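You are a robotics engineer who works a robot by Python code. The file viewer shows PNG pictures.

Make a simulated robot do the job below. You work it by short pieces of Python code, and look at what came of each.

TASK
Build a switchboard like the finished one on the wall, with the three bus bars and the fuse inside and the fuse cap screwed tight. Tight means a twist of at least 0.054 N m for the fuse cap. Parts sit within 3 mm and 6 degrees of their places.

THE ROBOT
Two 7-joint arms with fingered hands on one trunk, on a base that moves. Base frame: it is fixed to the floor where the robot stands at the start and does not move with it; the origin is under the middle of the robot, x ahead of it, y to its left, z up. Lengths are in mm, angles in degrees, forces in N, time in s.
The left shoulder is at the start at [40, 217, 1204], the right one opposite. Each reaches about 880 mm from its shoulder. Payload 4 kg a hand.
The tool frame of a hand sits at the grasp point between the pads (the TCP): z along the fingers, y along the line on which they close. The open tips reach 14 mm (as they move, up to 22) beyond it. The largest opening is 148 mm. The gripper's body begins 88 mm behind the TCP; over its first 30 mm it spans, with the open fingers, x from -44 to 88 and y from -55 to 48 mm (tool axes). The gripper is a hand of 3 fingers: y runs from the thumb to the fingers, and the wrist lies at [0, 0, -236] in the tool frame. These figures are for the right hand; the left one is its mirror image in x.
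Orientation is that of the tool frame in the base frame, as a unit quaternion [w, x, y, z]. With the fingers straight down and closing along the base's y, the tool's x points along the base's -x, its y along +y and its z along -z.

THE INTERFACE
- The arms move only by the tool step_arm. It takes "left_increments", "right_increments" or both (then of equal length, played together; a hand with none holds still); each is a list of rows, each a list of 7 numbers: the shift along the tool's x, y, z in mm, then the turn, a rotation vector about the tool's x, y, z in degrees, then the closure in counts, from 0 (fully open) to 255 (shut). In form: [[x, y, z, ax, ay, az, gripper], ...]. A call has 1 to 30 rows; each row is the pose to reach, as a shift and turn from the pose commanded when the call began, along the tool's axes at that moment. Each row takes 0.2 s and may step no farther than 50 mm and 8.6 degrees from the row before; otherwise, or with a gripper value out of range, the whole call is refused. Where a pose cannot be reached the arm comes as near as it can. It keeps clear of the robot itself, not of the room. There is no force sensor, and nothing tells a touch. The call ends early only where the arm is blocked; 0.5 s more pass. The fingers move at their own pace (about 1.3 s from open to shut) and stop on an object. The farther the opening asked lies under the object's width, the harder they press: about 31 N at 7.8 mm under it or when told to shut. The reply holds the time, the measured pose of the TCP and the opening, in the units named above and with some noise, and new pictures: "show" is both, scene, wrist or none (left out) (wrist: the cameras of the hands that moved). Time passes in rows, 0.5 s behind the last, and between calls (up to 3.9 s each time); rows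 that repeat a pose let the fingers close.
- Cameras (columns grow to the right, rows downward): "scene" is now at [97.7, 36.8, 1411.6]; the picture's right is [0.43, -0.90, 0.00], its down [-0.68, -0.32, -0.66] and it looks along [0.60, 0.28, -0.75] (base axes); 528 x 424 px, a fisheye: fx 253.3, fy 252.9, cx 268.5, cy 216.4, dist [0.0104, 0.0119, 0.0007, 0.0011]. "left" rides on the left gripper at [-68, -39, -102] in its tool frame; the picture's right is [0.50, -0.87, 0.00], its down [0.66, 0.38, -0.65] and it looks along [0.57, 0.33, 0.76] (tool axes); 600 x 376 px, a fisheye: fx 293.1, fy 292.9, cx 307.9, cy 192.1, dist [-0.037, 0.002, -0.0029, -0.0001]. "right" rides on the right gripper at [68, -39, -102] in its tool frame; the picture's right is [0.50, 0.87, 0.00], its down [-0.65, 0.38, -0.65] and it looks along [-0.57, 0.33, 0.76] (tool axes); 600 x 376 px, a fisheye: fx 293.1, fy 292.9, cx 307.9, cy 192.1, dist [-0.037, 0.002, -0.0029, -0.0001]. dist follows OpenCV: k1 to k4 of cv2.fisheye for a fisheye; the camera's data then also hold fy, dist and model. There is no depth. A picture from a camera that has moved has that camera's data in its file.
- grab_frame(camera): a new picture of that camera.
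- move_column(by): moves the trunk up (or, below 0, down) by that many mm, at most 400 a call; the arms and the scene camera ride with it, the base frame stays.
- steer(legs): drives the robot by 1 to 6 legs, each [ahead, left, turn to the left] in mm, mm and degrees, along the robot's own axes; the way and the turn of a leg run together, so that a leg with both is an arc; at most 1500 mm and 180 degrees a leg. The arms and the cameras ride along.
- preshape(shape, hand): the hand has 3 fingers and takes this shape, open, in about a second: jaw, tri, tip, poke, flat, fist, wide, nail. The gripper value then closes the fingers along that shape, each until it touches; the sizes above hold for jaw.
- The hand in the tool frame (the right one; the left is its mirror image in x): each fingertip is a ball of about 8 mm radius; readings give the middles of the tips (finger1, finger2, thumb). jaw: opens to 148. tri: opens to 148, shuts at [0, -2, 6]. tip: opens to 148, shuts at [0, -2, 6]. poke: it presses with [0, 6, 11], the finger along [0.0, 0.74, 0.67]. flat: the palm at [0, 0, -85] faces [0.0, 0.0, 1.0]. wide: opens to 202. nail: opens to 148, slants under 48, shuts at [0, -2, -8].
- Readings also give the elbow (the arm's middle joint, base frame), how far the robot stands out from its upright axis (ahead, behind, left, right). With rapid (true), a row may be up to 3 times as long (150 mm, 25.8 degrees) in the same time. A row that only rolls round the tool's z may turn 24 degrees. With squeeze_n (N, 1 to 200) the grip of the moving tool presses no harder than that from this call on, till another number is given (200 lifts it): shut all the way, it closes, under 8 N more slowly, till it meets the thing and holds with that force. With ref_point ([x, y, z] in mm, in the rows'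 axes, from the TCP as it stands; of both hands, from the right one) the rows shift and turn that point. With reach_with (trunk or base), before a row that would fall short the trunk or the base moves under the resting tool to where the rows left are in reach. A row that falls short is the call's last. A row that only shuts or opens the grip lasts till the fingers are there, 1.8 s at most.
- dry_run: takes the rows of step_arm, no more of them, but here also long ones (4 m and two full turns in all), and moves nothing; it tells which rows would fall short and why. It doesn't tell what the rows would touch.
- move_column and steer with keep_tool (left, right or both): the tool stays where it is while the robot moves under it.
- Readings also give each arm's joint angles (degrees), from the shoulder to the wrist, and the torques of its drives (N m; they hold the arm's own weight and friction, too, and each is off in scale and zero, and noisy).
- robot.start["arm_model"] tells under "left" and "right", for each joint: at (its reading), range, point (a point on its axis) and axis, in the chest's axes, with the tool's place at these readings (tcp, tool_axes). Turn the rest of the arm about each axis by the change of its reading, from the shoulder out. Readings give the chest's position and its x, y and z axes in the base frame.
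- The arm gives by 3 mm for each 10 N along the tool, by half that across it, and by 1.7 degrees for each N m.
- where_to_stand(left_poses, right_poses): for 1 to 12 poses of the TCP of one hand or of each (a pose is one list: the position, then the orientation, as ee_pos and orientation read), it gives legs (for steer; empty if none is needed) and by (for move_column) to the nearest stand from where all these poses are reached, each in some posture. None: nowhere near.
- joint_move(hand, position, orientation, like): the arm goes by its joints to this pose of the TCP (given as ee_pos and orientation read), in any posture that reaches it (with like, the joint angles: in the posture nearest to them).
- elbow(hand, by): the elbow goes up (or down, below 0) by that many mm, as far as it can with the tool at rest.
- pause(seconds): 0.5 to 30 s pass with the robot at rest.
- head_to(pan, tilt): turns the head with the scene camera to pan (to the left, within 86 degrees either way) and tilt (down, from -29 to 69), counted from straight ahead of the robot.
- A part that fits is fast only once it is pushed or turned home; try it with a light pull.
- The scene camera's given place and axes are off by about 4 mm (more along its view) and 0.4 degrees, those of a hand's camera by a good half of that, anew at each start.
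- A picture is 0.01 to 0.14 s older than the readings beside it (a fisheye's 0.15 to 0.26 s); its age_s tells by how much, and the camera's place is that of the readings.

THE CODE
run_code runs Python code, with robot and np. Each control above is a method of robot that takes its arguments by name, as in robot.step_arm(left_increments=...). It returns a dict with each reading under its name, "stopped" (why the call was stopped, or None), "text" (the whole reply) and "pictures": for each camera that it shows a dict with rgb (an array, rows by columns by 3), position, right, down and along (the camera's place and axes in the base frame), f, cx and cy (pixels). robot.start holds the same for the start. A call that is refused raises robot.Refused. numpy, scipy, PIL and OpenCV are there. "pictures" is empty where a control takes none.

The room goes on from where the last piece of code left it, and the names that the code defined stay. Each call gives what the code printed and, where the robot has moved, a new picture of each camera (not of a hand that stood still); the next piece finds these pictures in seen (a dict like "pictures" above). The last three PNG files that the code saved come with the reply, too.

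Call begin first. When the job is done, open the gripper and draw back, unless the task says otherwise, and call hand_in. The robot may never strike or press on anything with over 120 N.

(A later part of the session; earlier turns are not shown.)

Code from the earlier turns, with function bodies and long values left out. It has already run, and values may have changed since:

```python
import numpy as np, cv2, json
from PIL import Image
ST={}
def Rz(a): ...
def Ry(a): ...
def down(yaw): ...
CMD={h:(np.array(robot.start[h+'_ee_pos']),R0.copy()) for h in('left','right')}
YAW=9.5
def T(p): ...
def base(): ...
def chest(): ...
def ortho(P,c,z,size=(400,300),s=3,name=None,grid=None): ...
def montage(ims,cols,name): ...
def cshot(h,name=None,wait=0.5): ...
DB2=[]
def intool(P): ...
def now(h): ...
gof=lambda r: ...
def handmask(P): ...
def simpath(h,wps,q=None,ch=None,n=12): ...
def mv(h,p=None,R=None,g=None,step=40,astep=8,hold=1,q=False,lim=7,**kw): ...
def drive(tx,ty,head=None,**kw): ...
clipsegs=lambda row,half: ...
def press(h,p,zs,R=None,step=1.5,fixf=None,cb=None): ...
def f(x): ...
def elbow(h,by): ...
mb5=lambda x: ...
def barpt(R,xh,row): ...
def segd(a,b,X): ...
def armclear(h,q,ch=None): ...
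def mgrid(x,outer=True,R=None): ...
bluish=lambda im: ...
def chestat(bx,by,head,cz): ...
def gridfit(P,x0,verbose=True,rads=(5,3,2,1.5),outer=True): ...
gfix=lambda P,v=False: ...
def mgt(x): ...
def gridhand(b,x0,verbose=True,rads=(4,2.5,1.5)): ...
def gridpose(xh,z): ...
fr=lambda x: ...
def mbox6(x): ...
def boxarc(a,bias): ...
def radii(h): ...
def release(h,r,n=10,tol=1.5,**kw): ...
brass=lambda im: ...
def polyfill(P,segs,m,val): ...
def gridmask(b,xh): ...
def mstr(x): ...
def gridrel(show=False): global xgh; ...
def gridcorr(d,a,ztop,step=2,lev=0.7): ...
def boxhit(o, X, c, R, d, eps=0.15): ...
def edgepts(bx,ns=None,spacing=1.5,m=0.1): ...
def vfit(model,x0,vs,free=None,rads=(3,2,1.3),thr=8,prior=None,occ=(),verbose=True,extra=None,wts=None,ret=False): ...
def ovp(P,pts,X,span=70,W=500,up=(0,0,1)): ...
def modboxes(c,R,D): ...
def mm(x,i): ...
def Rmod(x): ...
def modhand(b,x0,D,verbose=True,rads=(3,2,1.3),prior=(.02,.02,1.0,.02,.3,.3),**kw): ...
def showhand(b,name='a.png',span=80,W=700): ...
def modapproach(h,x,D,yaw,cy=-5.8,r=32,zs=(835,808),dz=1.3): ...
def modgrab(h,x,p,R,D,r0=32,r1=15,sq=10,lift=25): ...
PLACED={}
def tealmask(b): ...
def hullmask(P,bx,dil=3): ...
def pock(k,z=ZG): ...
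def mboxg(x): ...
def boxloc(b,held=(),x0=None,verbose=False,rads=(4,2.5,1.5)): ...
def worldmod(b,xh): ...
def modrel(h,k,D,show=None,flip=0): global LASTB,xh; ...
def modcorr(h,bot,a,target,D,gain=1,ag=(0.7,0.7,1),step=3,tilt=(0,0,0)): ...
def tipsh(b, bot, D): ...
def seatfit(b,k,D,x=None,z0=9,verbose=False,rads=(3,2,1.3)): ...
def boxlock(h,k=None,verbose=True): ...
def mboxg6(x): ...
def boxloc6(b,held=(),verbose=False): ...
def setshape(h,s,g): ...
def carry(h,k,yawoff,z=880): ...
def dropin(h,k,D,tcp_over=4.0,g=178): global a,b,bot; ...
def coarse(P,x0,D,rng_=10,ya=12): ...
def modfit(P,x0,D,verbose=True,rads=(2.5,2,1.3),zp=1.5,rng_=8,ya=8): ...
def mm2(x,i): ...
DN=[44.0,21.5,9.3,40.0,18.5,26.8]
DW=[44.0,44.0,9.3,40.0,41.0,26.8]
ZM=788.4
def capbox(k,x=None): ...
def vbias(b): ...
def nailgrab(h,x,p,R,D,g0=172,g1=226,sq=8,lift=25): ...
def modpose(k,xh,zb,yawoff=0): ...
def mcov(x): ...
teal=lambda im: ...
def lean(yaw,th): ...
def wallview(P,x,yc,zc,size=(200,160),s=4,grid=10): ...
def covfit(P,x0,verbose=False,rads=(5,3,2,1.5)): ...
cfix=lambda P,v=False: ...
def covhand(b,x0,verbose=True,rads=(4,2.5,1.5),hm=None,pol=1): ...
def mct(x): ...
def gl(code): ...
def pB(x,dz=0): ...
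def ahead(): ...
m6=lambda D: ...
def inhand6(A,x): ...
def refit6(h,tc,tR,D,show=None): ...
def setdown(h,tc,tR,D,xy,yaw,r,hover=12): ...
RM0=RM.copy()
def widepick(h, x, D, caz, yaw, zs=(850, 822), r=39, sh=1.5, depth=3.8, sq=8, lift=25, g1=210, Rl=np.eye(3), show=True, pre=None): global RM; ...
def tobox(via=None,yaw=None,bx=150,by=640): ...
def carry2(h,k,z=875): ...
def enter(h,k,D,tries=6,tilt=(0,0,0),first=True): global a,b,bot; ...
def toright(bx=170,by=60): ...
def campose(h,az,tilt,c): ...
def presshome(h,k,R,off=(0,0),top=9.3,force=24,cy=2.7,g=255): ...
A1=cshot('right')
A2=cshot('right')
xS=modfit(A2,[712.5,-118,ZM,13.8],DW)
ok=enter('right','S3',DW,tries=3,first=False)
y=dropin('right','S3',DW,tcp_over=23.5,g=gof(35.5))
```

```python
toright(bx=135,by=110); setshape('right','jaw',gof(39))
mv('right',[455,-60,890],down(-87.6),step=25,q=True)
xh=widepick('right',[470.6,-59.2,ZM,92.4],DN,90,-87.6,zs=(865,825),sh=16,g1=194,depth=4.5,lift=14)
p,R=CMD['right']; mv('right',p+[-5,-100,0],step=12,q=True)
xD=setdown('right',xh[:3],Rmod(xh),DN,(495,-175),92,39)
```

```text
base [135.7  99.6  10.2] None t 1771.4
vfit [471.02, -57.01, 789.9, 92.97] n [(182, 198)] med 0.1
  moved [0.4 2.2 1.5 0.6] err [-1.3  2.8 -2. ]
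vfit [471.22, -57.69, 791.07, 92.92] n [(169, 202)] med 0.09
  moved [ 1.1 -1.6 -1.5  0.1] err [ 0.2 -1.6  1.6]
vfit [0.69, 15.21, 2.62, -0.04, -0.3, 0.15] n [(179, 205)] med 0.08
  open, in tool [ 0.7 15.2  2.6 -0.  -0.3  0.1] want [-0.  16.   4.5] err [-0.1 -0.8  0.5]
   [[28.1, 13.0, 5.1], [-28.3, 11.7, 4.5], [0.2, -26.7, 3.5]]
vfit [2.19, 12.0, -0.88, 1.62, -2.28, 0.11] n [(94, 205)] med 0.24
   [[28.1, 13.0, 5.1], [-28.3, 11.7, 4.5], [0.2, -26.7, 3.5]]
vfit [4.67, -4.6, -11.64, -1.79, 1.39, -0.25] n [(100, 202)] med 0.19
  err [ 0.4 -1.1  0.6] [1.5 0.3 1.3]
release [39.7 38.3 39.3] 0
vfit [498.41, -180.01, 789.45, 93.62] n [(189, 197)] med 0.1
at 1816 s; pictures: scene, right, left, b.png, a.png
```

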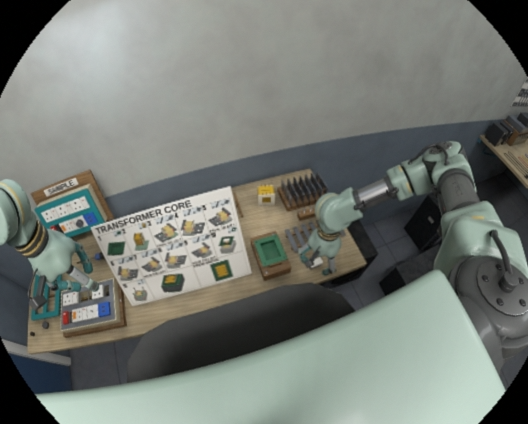

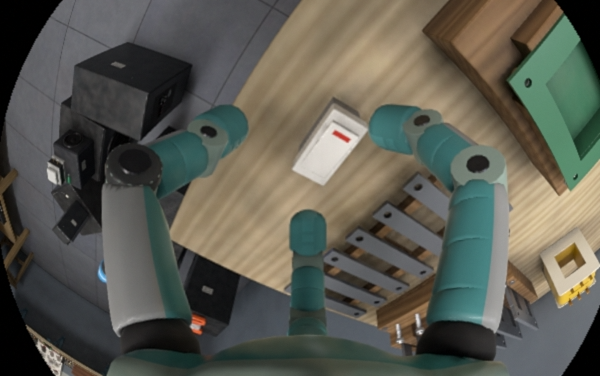

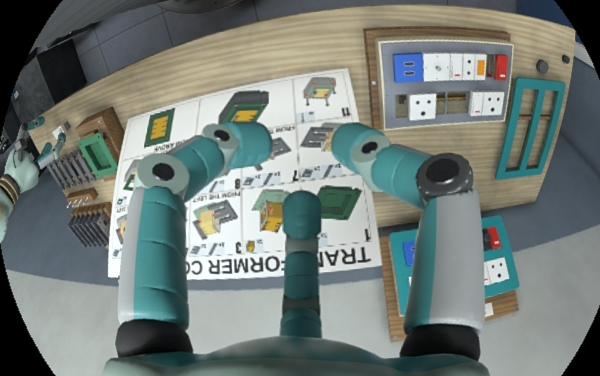

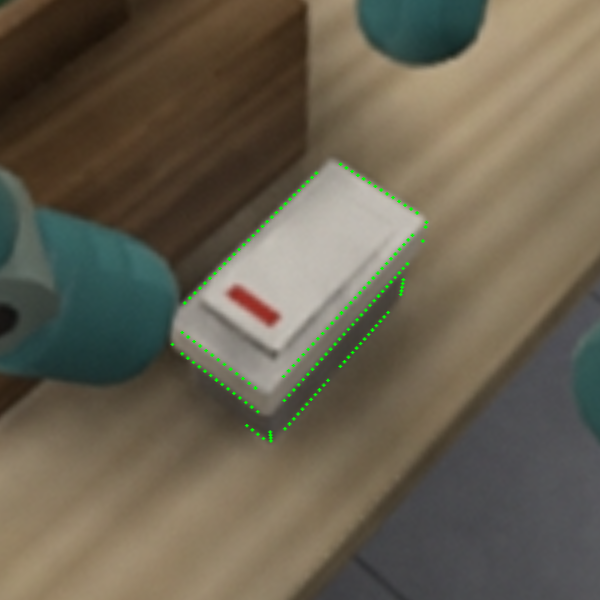

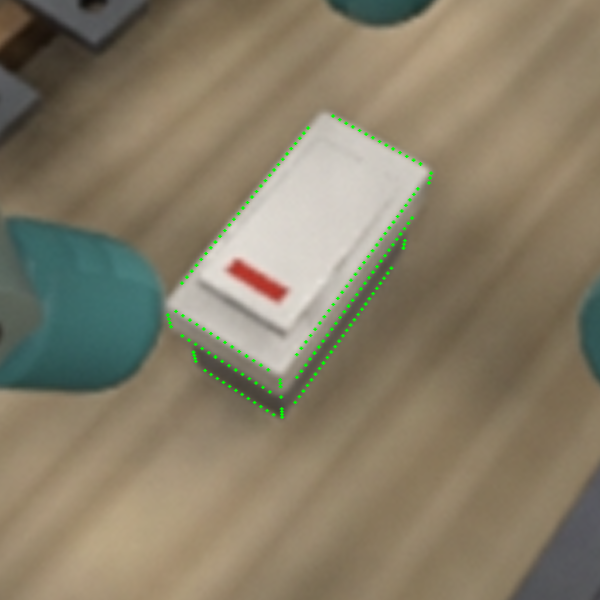

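```python
def modhand(b,x0,D,verbose=True,rads=(3,2,1.3),prior=(.02,.02,1.0,.02,.3,.3),**kw):
    Q=intool(b); Q['hm']=handmask(b); m=lambda x,i:modboxes(x[:3],Rmod(x),D); x0=np.array(x0,float)
    x=vfit(m,x0,[Q],rads=rads[:2],free=[0,1,3],verbose=False,**kw)
    y=vfit(m,x,[Q],rads=(2.5,1.8,1.3),prior=prior,verbose=verbose,**kw)
    if abs(y[2]-x0[2])>3.2 or np.abs(y[4:]-x0[4:]).max()>6: print('  (free fit rejected)',y.round(1)); return vfit(m,x,[Q],rads=(2,1.3),free=[0,1,3],verbose=verbose,**kw)
    return y
RM=RM0.copy()
mv('right',[495,-180,860],down(93.6),step=20,q=True); setshape('right','nail',172)
x,p,R=modapproach('right',xD,DN,xD[3],zs=(830,800),dz=-9.5)
xh=nailgrab('right',x,p,R,DN); RM=Rz(180)@RM0
tobox(yaw=0); carry2('right','W3'); bot,a,b=modrel('right','W3',DN,'c.png'); print(armclear('right',ST['right_joint angles']))
```

```text
vfit [499.37, -180.0, 790.77, 93.9] n [(153, 174)] med 0.13
  moved [ 0.3  0.7 -1.1  0.4] err [1.9 1.8 0.5]
vfit [498.86, -181.01, 790.79, 93.53] n [(163, 199)] med 0.15
  moved [-0.6 -0.9  0.  -0.4] err [-1.2 -0.6  0.3]
vfit [1.4, -6.34, -11.84, -0.03, 0.07, -1.08] n [(187, 201)] med 0.16
  open, in tool [  1.4  -6.3 -11.8  -0.    0.1  -1.1] err [ 1.6  0.6 -1.3]
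   [[14.4, 9.6, -9.7], [-15.1, 9.9, -10.1], [-0.3, -22.9, -7.6]]
vfit [-1.37, -6.73, -9.69, -0.58, 1.09, -0.77] n [(114, 203)] med 0.17
   [[16.0, 9.7, -9.3], [-16.2, 9.7, -9.2], [-0.3, -22.9, -7.6]]
base [148.6 646.9  10. ] None t 1847.3
tool yaw -0.9
right to [601.2 524.8 875. ] err [-0.2 -0.6  2.2] [-0.4  0.1 -0. ] w 26.2 j [82, 26, -122, 98, 95, -66, 8] t 1852.3
fit [569.58, 608.43, 807.67, -0.37] n [91] of 326 med 0.1
vfit [-1.39, -7.15, -10.09, 0.04, 0.96, -0.18] n [(121, 203)] med 0.14
bottom [ 0.2  0.3 19.6] top [ 0.4  0.5 46.4] ang [-0.3  0.5 -0.6] | frame [-0.4  0.4  1.6 -0.1] err [-0.1  1.2 -1.5] | xh [ -1.4  -7.2 -10.1   0.    1.   -0.2]
[274, 126, 79]
at 1854 s; pictures: scene, right, left, b.png, a.png, c.png
```

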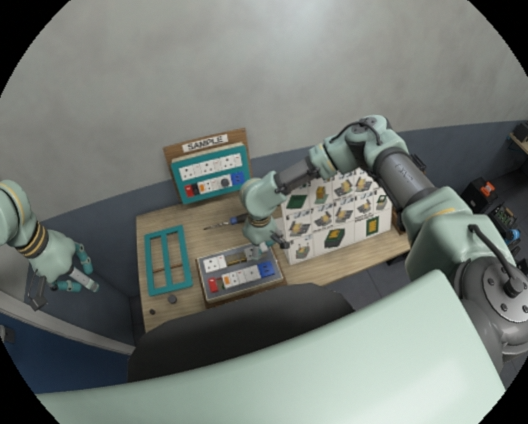

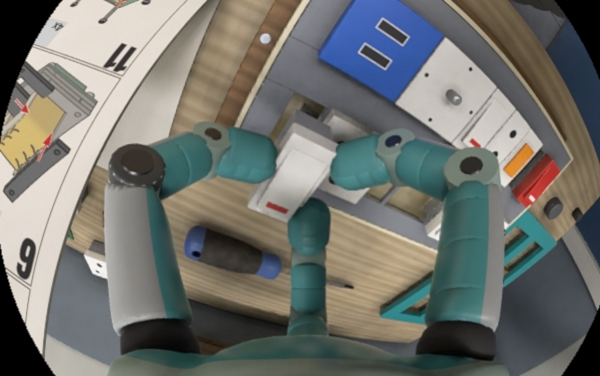

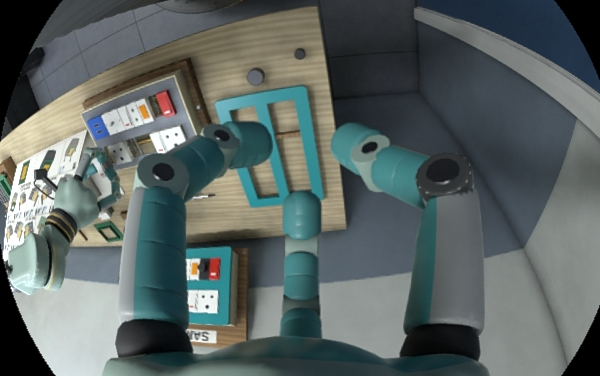

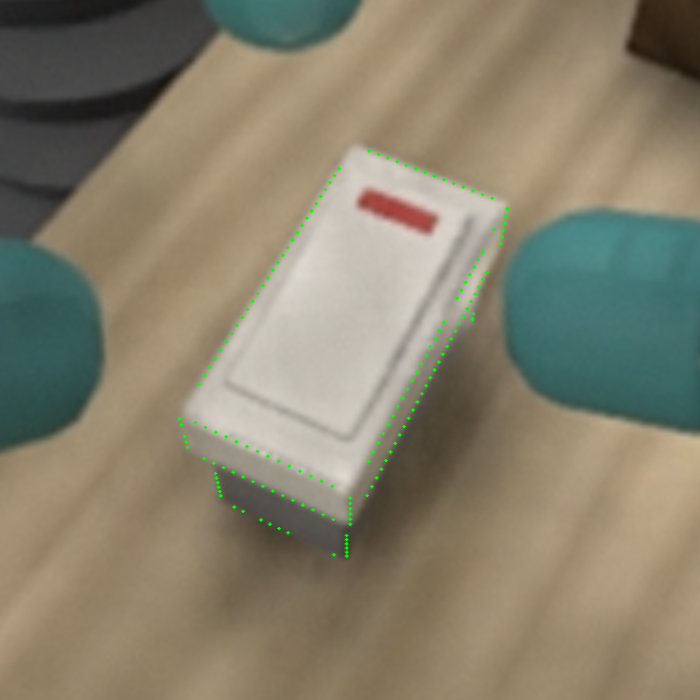

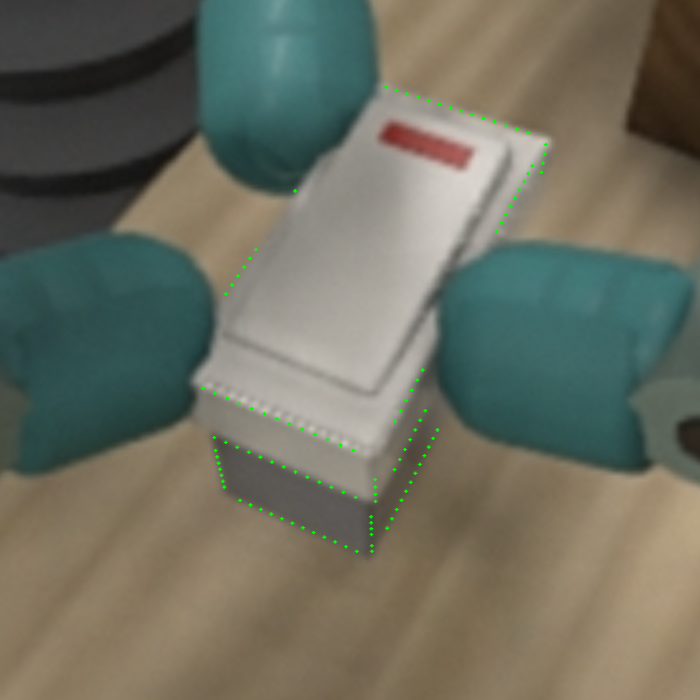

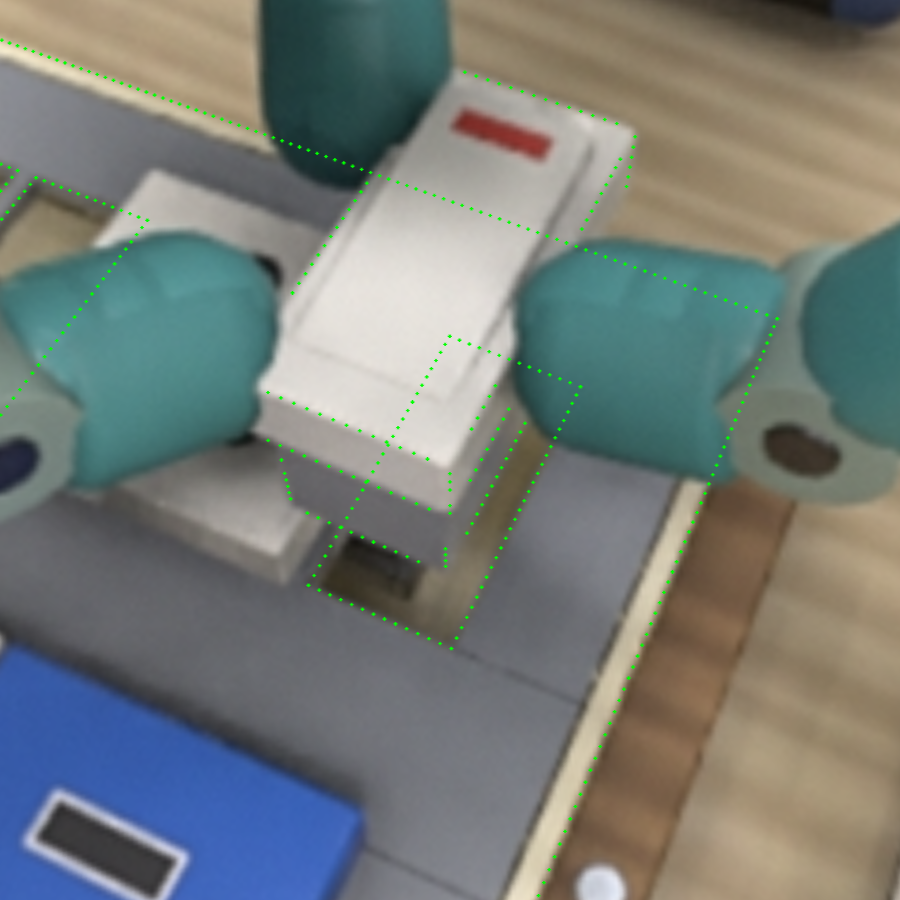

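```python
ok=enter('right','W3',DN,tries=4,first=False,tilt=(0.6,0,0)); assert ok
y=dropin('right','W3',DN,tcp_over=11,g=184); assert y[2]<11.5 and np.abs(y[4:]).max()<4
mv('right',CMD['right'][0]+[0,40,10],step=15,q=True); setshape('right','jaw',255)
presshome('right','W3',down(0),off=(-5,0)); PLACED['W3']=1
```

```text
bottom [0.1 0.4 4.5] top [ 0.1 -0.1 31.3] ang [1. 0. 0.] | frame [-0.3  0.9  1.2 -0.1] err [-0.5  1.6 -1. ] | xh [-1.6 -7.  -9.8 -0.2  0.8 -0.6]
bottom [-0.2  0.7  0.6] top [-0.4  0.1 27.4] ang [ 1.2 -0.5  0.1] | frame [-0.8  1.4  0.8 -0. ] err [-1.4  2.4 -2.4] | xh [-1.6 -7.  -9.9 -0.2  0.4 -0.7]
bottom [ 0.3  0.5 -3. ] top [ 0.1  0.1 23.8] ang [ 0.9 -0.5  0.1] | frame [-1.2  0.6  1.1 -0. ] err [-1.6  1.9 -1.9] | xh [-1.6 -7.  -9.9 -0.2  0.6 -0.7]
  IN
bottom [ 0.6  1.1 -6. ] top [ 0.5  0.4 20.8] ang [ 1.5 -0.2 -0.1] | frame [-0.8  0.8  0.2  0.1] err [-0.5  2.2 -2.7] | xh [ -1.5  -6.9 -10.   -0.    0.1  -0.4]
release [27.7 27.3 28.3] 0
W3 seat [ 0.4 -0.2  8.7 -0.1  1.5 -1.3] frame [-1.1  1.   1.4 -0.1]
  true [596.5 520.4 839. ] true-cmd [-1.  -0.1  0.4] frame [-0.1  1.3  0.7 -0.1]
  press z 829.6 true 832.8 (over grid 27.0) F 11 [[5.8, 2.1, 7.0], [-6.1, 1.5, 6.2], [0.2, -8.1, 6.2]]
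  press z 825.6 true 832.1 (over grid 26.3) F 22 [[5.8, 2.1, 7.0], [-5.5, 1.9, 4.9], [0.2, -8.1, 6.2]]
at 1884 s; pictures: scene, right, a.png
```

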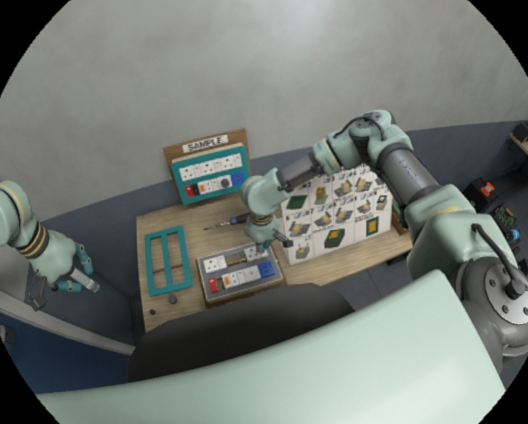

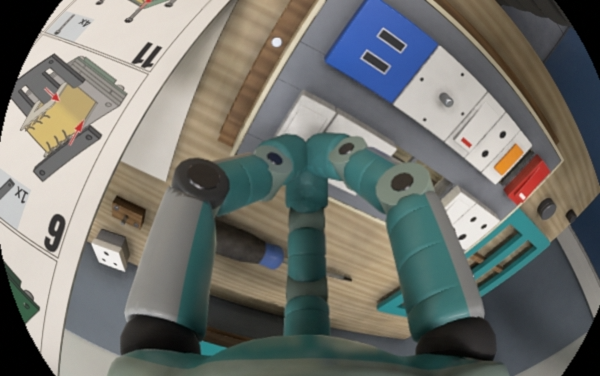

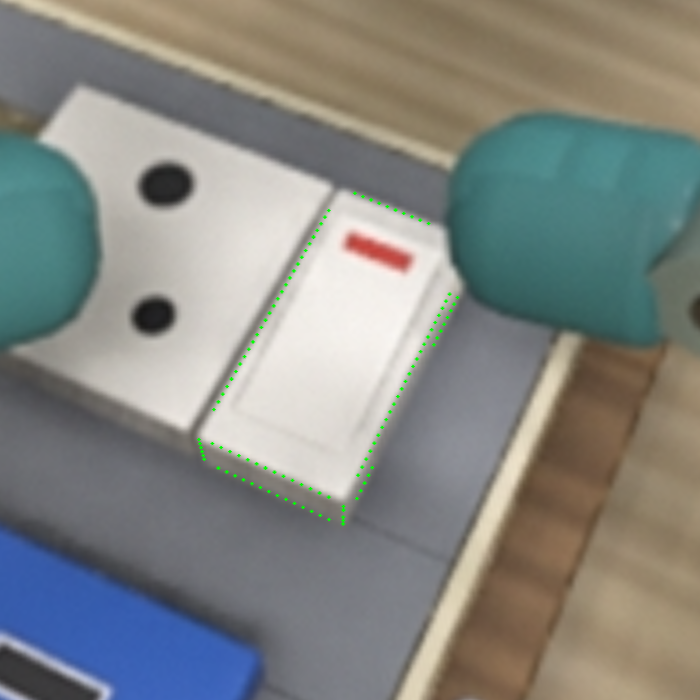

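```python
p,R=CMD['right']; mv('right',[p[0],p[1]+30,900],step=20,q=True); mv('right',[550,440,1085],down(0),g=gof(50),step=30,q=True)
drive(130,450); drive(176,450,head=45); print(CMD['right'][0],CMD['left'][0])
c,Rc=chest(); hd=base()[2]-YAW
wps=[((700,400,1090),down(0)),((810,330,1075),down(-30)),((815,330,950),down(-30)),((815,330,900),down(-120))]
for o in simpath('right',wps): print(o,armclear('right',o[1]))
```

```text
base [133.7 451.4  10.6] None t 1889.6
base [177.3 444.4  54.4] None t 1893.3
[ 606.1  579.7 1084.6] [ 222.3  896.4 1113.2]
(0, [129, 80, -135, 127, 120, -97, 29], [669.0, 126.0, 1370.0]) [344, 302, 155]
(0, [130, 86, -137, 104, 121, -99, 32], [654.0, 102.0, 1348.0]) [322, 304, 182]
(0, [109, 77, -143, 96, 108, -65, 20], [680.0, 142.0, 1342.0]) [317, 205, 129]
(0, [100, 72, -145, 91, 106, -52, 105], [695.0, 171.0, 1332.0]) [306, 168, 129]
at 1893 s; pictures: scene, right, left
```

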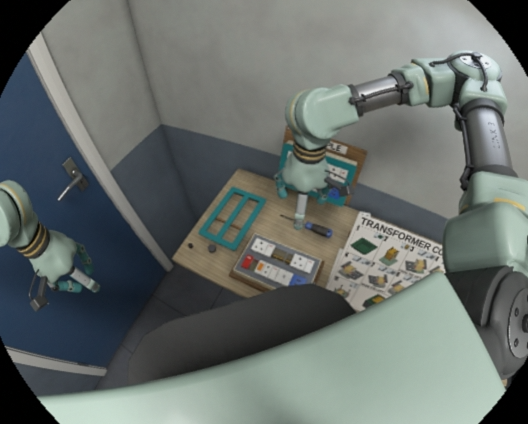

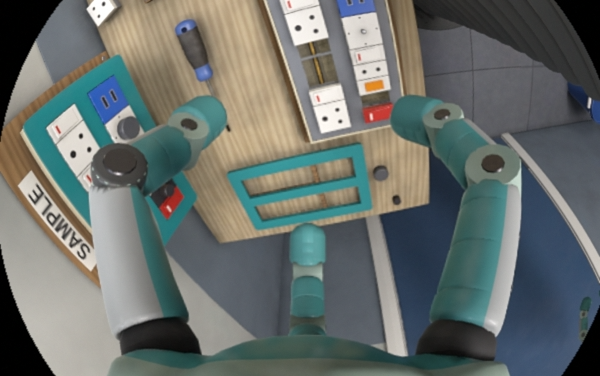

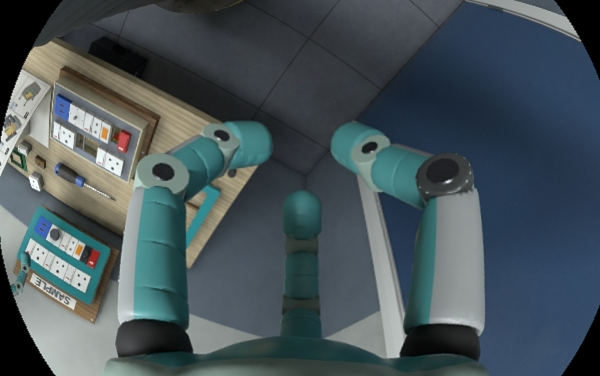

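```python
mv('right',[700,420,1090],down(45),step=25,q=True); mv('right',[812,340,1075],down(60),step=25,q=True); mv('right',[812,340,880],step=20); print(armclear('right',ST['right_joint angles']),T(ST['right_elbow']))
k1=cshot('right','k1')
mv('right',[812,340,880],down(-30),step=20,q=True); mv('right',[812,300,880],down(-120),step=20); k2=cshot('right','k2'); print(armclear('right',ST['right_joint angles']))
Image.fromarray(k1['rgb']).resize((1200,752),Image.BICUBIC).save('a.png')
montage([ortho(P,(815,335),788.8,(260,240),2.6,grid=20) for P in (k1,k2)],2,'b.png')
```

```text
right to [812. 340. 880.] err [-1.7  1.7  1.2] [ 0.1  0.2 -0.1] w 83.3 j [81, 74, -122, 90, 102, -57, -72] t 1900.4
[274, 152, 121] [ 687.3  167.1 1299.1]
right to [812. 300. 880.] err [-2.5  1.3  1.4] [ 0.  -0.2 -0.2] w 83.3 j [80, 79, -122, 90, 102, -56, 103] t 1907.0
[277, 152, 121]
at 1908 s; pictures: scene, right, a.png, b.png
```

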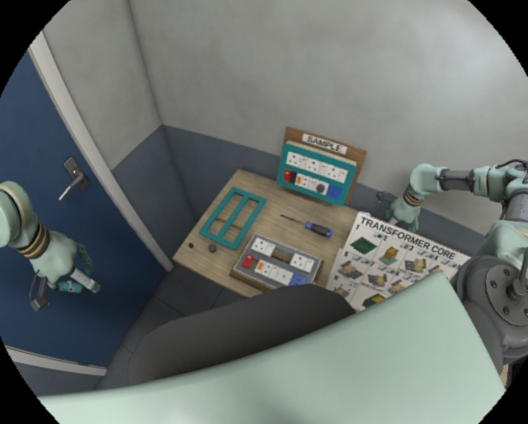

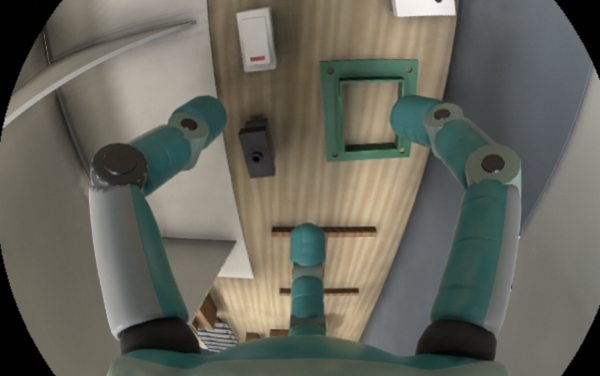

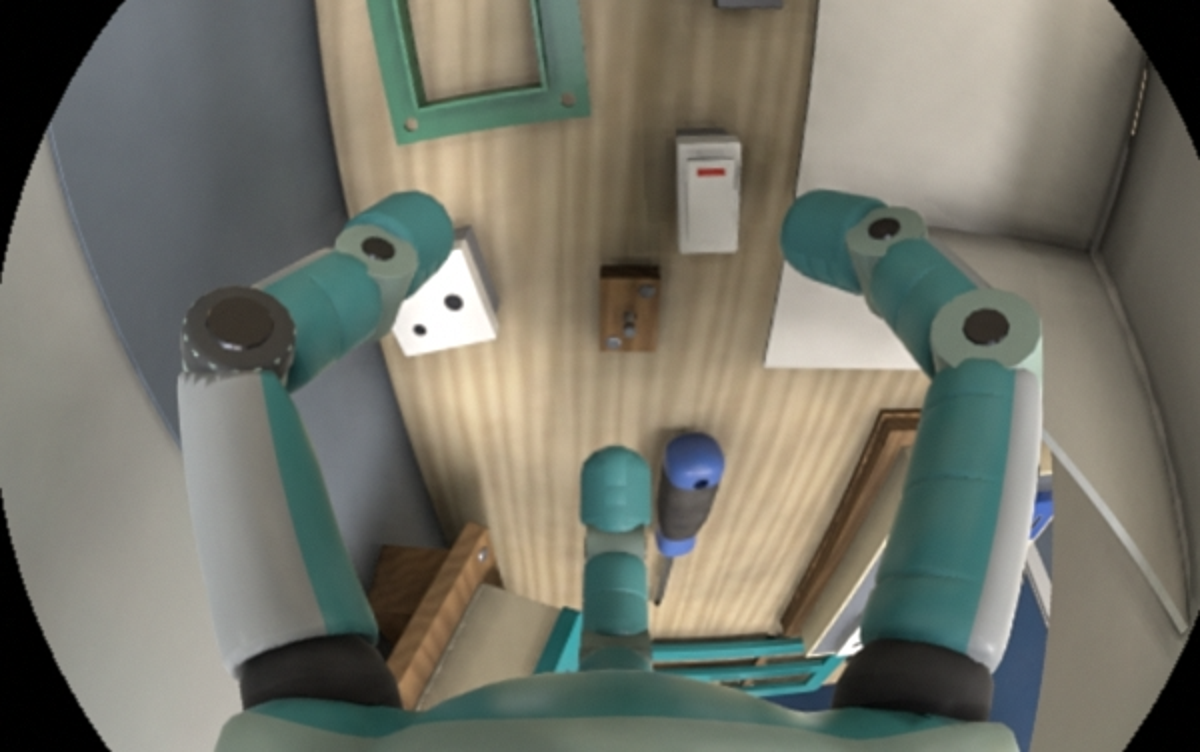

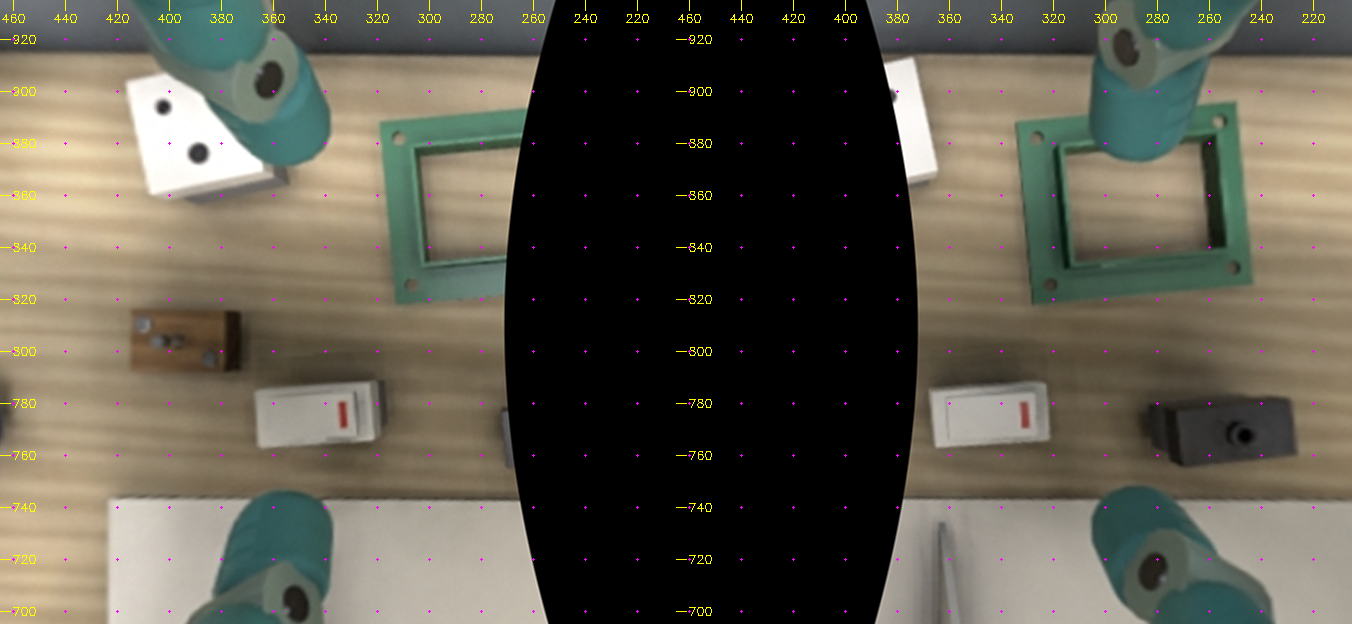

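```python
xC=modfit(k1,[775.5,344.5,ZM,-86],DN); xF=modfit(k2,[769,250,ZM,95],DN); xS=np.array([886,388,ZM,192.])
print(simpath('right',[((812,330,880),down(42)),((868,375,850),Ry(-5)@down(42)),((871,385,793),Ry(-5)@down(42))]))
mv('right',[812,330,880],down(-30),g=gof(39),step=20,q=True); mv('right',[820,340,870],down(42),step=20,q=True); mv('right',[845,365,835],Ry(-5)@down(42),step=12)
A=cshot('right'); xS=modfit(A,xS,DW); Image.fromarray(ovp(A,vfit.pts[0],[886,388,778],130,700)).save('a.png')
# wall line from the table's back edge
Image.fromarray(ortho(A,(890,400),761.2,(160,110),5,grid=10)).save('b.png')
u=np.array([np.cos(np.radians(base()[2]-YAW)),np.sin(np.radians(base()[2]-YAW))]); print(ST['stands out'])
```

```text
vfit [775.75, 343.09, 791.58, -86.26] n [(129, 129)] med 0.09
vfit [769.05, 250.95, 791.11, 96.08] n [(158, 203)] med 0.11
[(0, [75, 75, -115, 89, 102, -60, -55], [683.0, 156.0, 1292.0]), (0, [72, 64, -114, 74, 102, -54, -59], [702.0, 218.0, 1265.0]), (0, [64, 56, -113, 62, 106, -48, -66], [701.0, 255.0, 1224.0])]
right to [845. 365. 835.] err [-0.3  0.9  1.3] [ 0.  -0.3  0.1] w 60.5 j [72, 67, -116, 81, 96, -52, -53] t 1914.4
vfit [885.87, 388.27, 790.21, 192.26] n [(188, 266)] med 0.13
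[483.0, 276.0, 599.0, 611.0]
at 1915 s; pictures: scene, right, a.png, b.png
```

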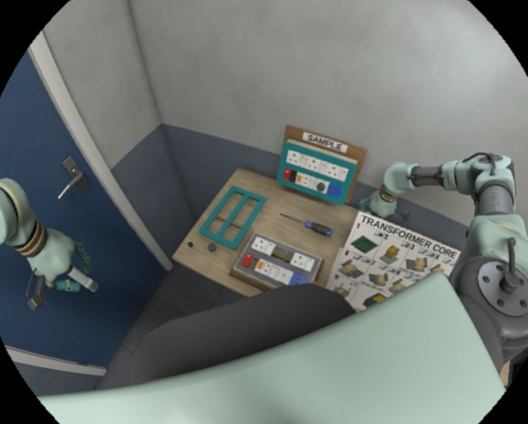

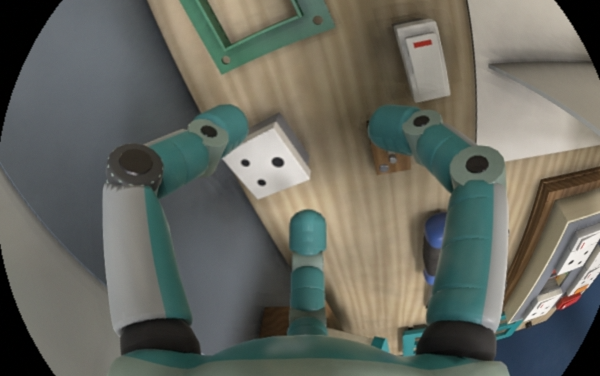

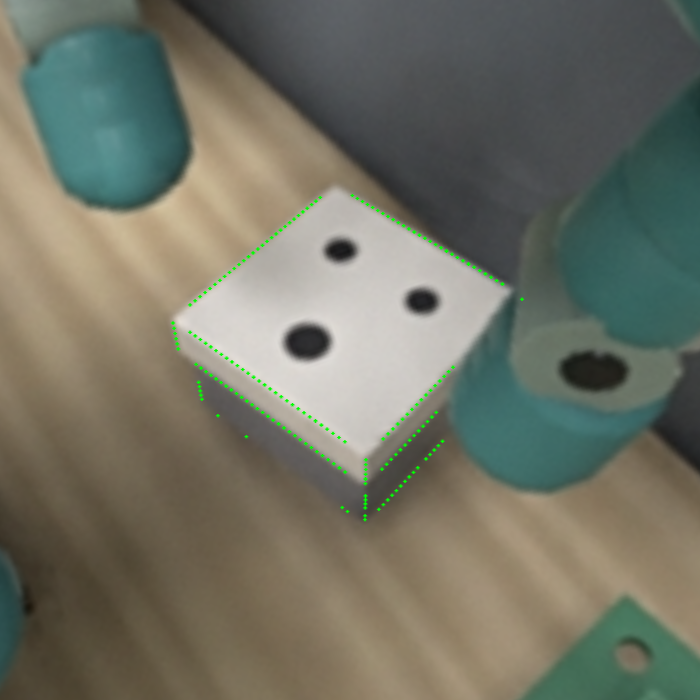

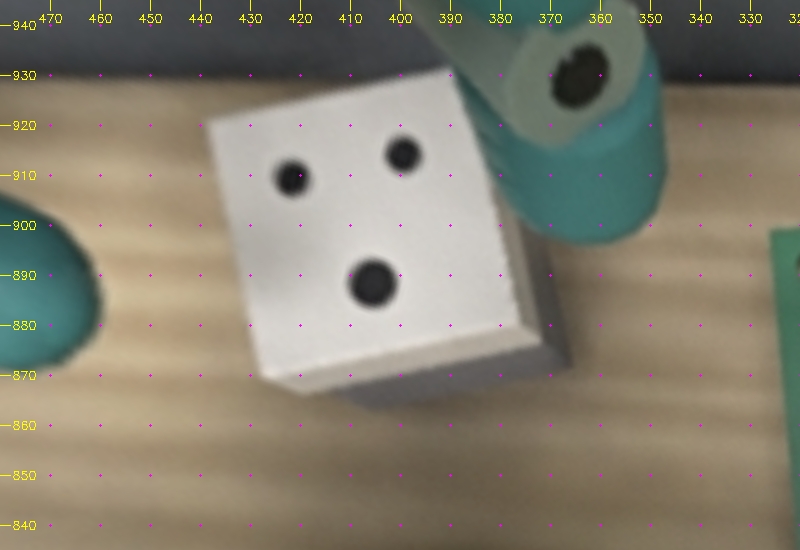

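```python
import inspect
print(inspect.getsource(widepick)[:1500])
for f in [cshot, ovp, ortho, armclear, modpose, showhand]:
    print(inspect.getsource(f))
A=cshot('right'); Image.fromarray(A['rgb']).resize((1200,752)).save('a.png'); print(A['tool'][0], CMD['right'][0])
```

```text
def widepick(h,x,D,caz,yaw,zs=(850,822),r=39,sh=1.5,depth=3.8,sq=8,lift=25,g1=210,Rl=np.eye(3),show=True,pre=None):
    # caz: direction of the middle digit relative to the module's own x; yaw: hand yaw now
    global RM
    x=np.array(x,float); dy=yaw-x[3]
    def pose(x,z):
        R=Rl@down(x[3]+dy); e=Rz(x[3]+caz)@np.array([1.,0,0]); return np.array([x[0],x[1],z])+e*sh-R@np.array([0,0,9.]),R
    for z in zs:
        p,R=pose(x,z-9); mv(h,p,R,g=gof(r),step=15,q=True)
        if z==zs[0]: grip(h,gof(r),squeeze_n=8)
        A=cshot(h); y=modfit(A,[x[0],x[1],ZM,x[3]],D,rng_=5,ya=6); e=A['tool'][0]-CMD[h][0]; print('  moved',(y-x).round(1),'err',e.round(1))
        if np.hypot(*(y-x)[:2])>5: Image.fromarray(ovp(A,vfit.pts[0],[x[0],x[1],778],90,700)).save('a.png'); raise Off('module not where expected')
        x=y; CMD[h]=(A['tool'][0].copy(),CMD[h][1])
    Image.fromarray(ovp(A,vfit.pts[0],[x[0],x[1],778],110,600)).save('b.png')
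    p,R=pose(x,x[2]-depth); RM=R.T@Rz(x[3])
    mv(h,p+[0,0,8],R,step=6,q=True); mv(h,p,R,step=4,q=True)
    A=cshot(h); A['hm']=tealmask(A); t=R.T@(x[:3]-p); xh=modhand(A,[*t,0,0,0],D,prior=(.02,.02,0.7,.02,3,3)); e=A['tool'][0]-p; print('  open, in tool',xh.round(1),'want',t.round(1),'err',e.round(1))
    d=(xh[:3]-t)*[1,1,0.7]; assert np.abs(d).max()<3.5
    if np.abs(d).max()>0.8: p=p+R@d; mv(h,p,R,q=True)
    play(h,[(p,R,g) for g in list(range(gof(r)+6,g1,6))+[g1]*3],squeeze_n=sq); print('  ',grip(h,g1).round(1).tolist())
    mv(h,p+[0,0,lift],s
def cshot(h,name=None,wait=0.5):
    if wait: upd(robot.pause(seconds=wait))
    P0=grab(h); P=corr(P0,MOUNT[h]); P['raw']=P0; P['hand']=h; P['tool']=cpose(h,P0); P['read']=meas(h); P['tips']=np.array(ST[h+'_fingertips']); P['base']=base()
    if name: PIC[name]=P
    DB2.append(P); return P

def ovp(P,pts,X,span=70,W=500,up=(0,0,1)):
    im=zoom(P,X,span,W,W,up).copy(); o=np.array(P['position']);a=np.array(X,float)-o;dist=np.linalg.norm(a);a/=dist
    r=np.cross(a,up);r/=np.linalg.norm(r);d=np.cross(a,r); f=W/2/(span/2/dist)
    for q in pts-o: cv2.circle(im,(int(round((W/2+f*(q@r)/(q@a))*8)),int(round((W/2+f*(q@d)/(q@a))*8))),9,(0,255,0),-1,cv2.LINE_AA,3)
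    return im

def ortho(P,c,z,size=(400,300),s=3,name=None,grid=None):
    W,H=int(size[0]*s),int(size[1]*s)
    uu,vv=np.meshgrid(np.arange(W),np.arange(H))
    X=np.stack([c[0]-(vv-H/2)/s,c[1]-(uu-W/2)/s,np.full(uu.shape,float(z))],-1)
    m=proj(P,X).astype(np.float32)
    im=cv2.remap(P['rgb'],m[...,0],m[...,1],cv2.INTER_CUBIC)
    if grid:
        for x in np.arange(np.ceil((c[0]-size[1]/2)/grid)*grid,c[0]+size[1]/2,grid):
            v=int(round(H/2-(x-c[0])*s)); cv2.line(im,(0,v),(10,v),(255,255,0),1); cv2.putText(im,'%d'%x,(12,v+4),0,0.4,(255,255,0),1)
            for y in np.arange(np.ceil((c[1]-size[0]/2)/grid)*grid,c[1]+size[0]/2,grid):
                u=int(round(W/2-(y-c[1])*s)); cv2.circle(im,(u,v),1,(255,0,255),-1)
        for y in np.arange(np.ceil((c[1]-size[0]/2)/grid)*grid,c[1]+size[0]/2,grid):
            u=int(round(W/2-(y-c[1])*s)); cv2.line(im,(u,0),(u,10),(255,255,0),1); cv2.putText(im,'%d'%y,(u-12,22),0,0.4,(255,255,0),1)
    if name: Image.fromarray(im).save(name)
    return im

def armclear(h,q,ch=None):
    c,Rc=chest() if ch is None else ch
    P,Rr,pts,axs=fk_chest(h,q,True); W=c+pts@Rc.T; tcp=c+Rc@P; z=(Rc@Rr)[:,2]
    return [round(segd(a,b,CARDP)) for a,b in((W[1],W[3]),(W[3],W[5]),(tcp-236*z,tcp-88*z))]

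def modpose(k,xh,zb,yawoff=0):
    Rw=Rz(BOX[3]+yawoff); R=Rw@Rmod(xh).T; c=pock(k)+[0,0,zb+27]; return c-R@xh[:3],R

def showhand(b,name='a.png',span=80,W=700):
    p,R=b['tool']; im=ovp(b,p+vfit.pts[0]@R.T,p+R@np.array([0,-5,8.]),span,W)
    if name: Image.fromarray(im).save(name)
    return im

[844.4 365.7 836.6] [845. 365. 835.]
at 1915 s; pictures: scene, a.png
```

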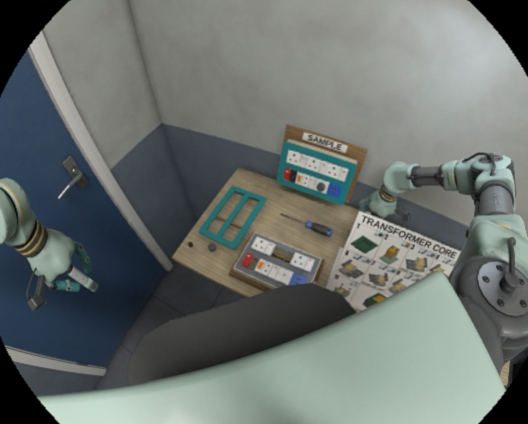

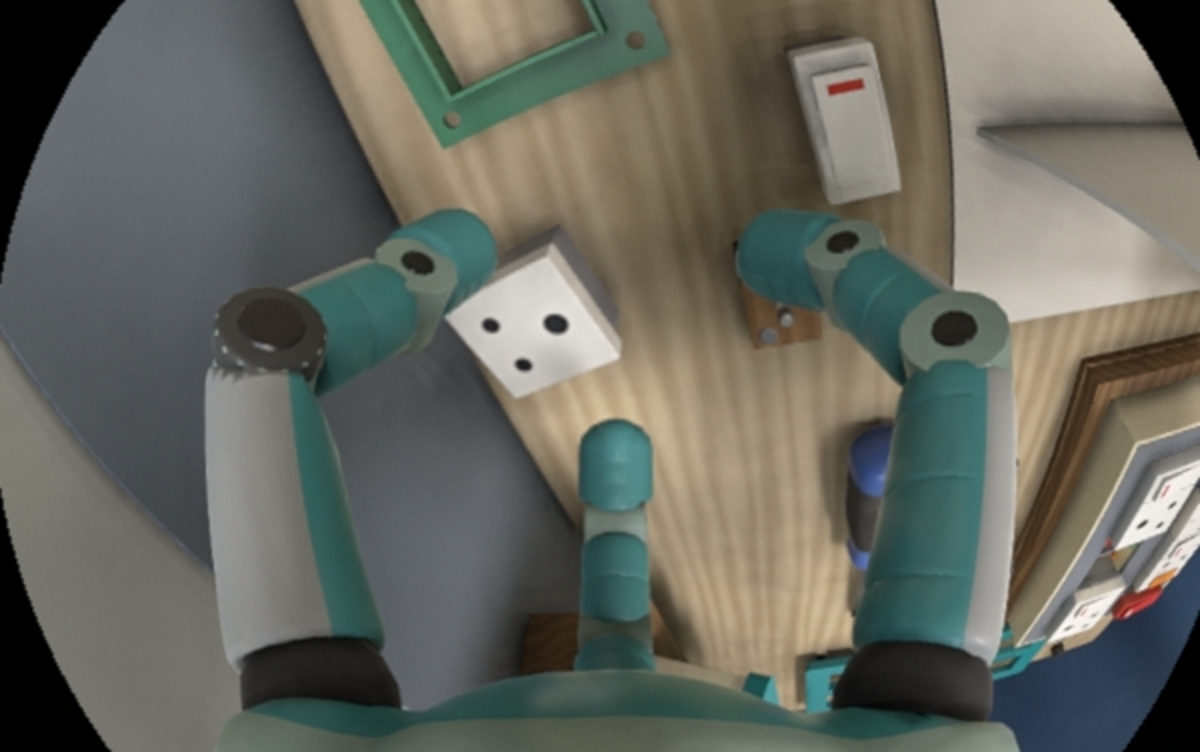

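```python
print(DW,xS)
h='right'
xh=widepick(h,xS,DW,0,xS[3]-150,zs=(844,826),sh=15,g1=194,Rl=Ry(-5))
print(xh, CMD[h][0])
```

```text
[44.0, 44.0, 9.3, 40.0, 41.0, 26.8] [885.9 388.3 790.2 192.3]
vfit [885.46, 389.1, 791.75, 192.45] n [(201, 259)] med 0.08
  moved [ 0.3  2.  -1.8  0.3] err [-0.5  1.1  2.5]
vfit [886.31, 387.96, 789.09, 192.23] n [(204, 261)] med 0.13
  moved [ 0.1 -2.3  0.7 -0.3] err [ 0.1 -1.4 -3.2]
vfit [-13.0, -7.17, 7.82, -0.31, -0.06, -1.35] n [(201, 264)] med 0.18
  open, in tool [-13.   -7.2   7.8  -0.3  -0.1  -1.3] want [-13.2  -7.7   6.5] err [-0.2  2.6  2.5]
   [[16.5, 10.1, 2.1], [-27.2, 15.8, 5.0], [0.0, -31.1, 5.0]]
vfit [-13.94, -6.41, 10.57, 0.71, 0.13, -3.23] n [(82, 261)] med 0.26
  (free fit rejected) [-13.9  -6.4  10.6   0.7   0.1  -3.2]
vfit [-12.49, -7.41, 6.49, 1.86, -0.06, -1.35] n [(81, 264)] med 0.28
   [[15.1, 8.7, 1.7], [-23.1, 15.5, 5.3], [0.1, -28.4, 7.1]]
[-12.5  -7.4   6.5   1.9  -0.1  -1.3] [870.5 385.  818.3]
at 1928 s; pictures: scene, right, b.png, a.png
```

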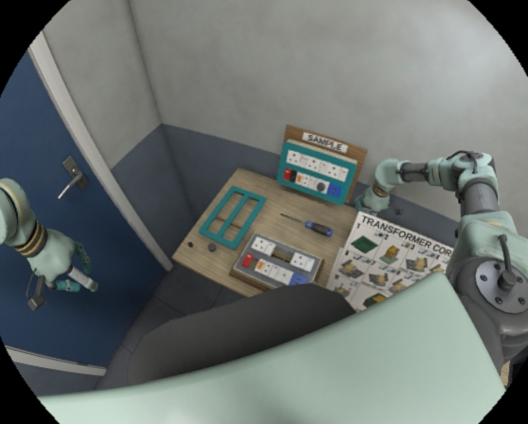

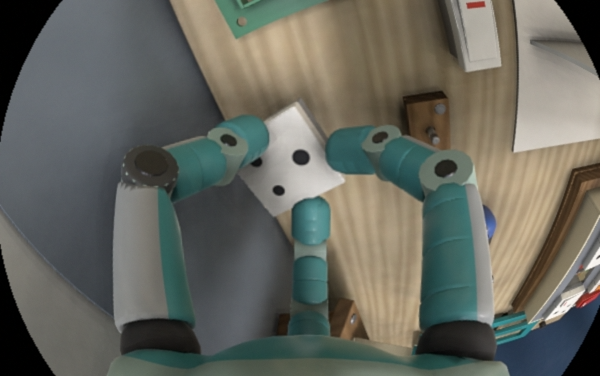

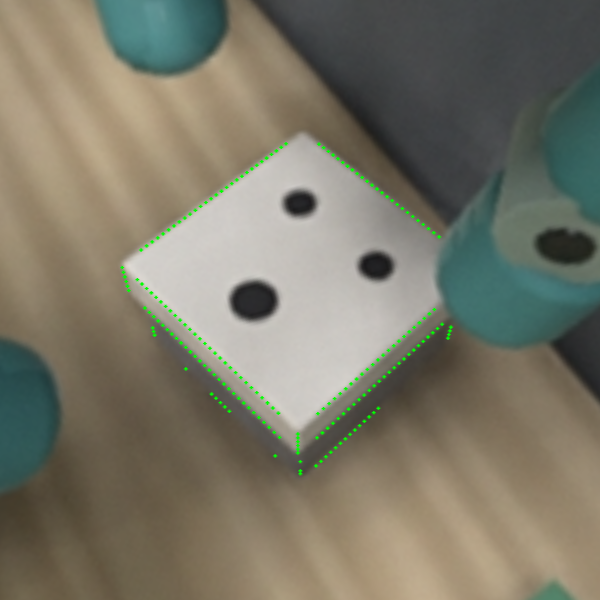

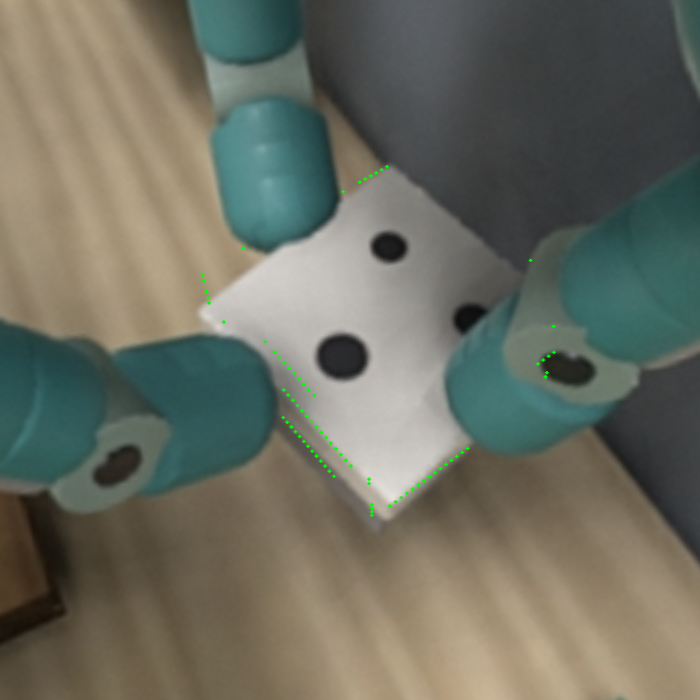

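```python
A=cshot(h); print(A['tool'][0], radii(h))
Image.fromarray(A['rgb']).resize((1200,752)).save('a.png')
y=modfit(A,[885.9,388.3,ZM,192.3],DW,rng_=6,ya=8); print(y)
Image.fromarray(ovp(A,vfit.pts[0],[885,388,778],110,700)).save('b.png')
```

```text
[870.7 387.3 819.9] [17.4 27.8 28.4]
vfit [888.15, 392.3, 788.38, 191.68] n [(64, 262)] med 0.22
[888.2 392.3 788.4 191.7]
at 1929 s; pictures: scene, a.png, b.png
```

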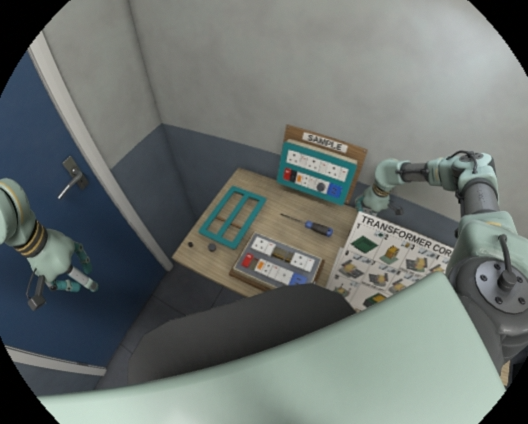

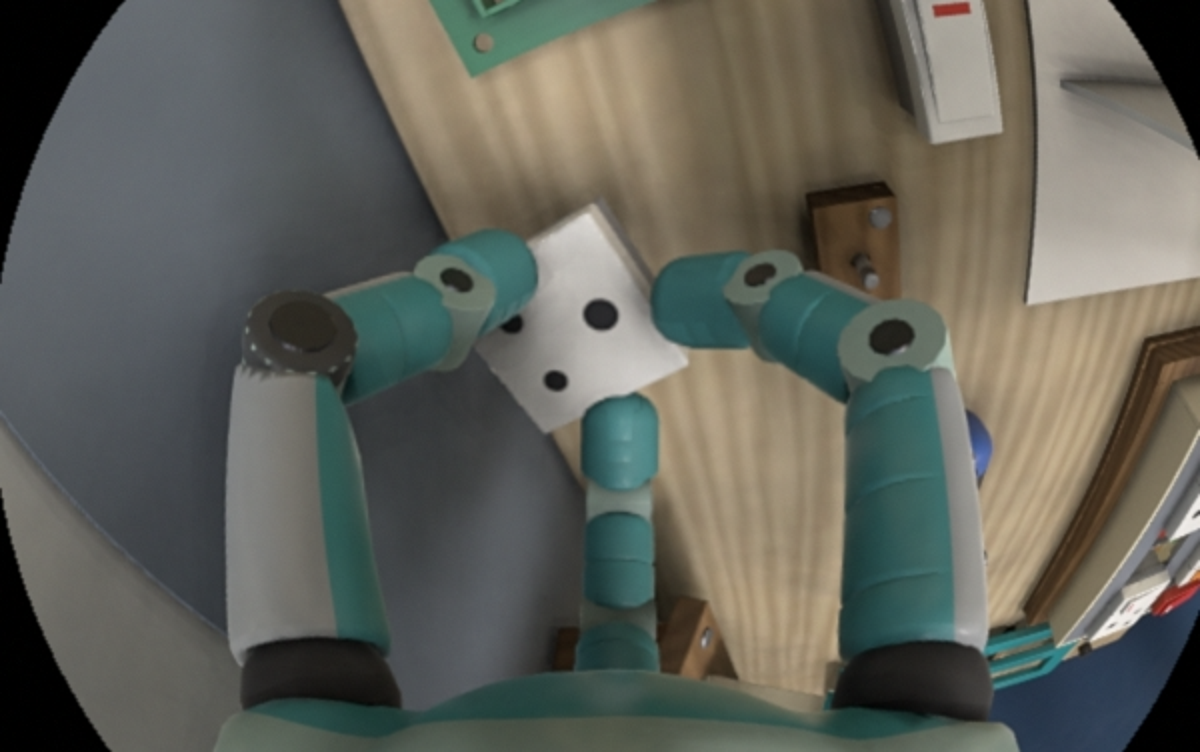

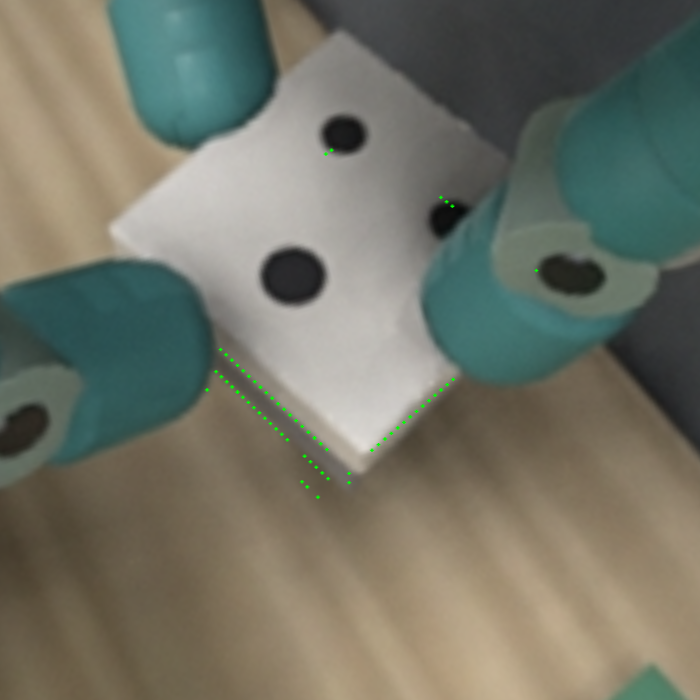

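```python
Image.fromarray(A['rgb'][80:240,210:370]).resize((960,960),Image.BICUBIC).save('a.png')
Ap=DB2[-3]; print(Ap['tool'][0]); Image.fromarray(Ap['rgb'][80:240,210:370]).resize((960,960),Image.BICUBIC).save('b.png')
```

```text
[870.7 387.4 796.7]
at 1929 s; pictures: a.png, b.png
```

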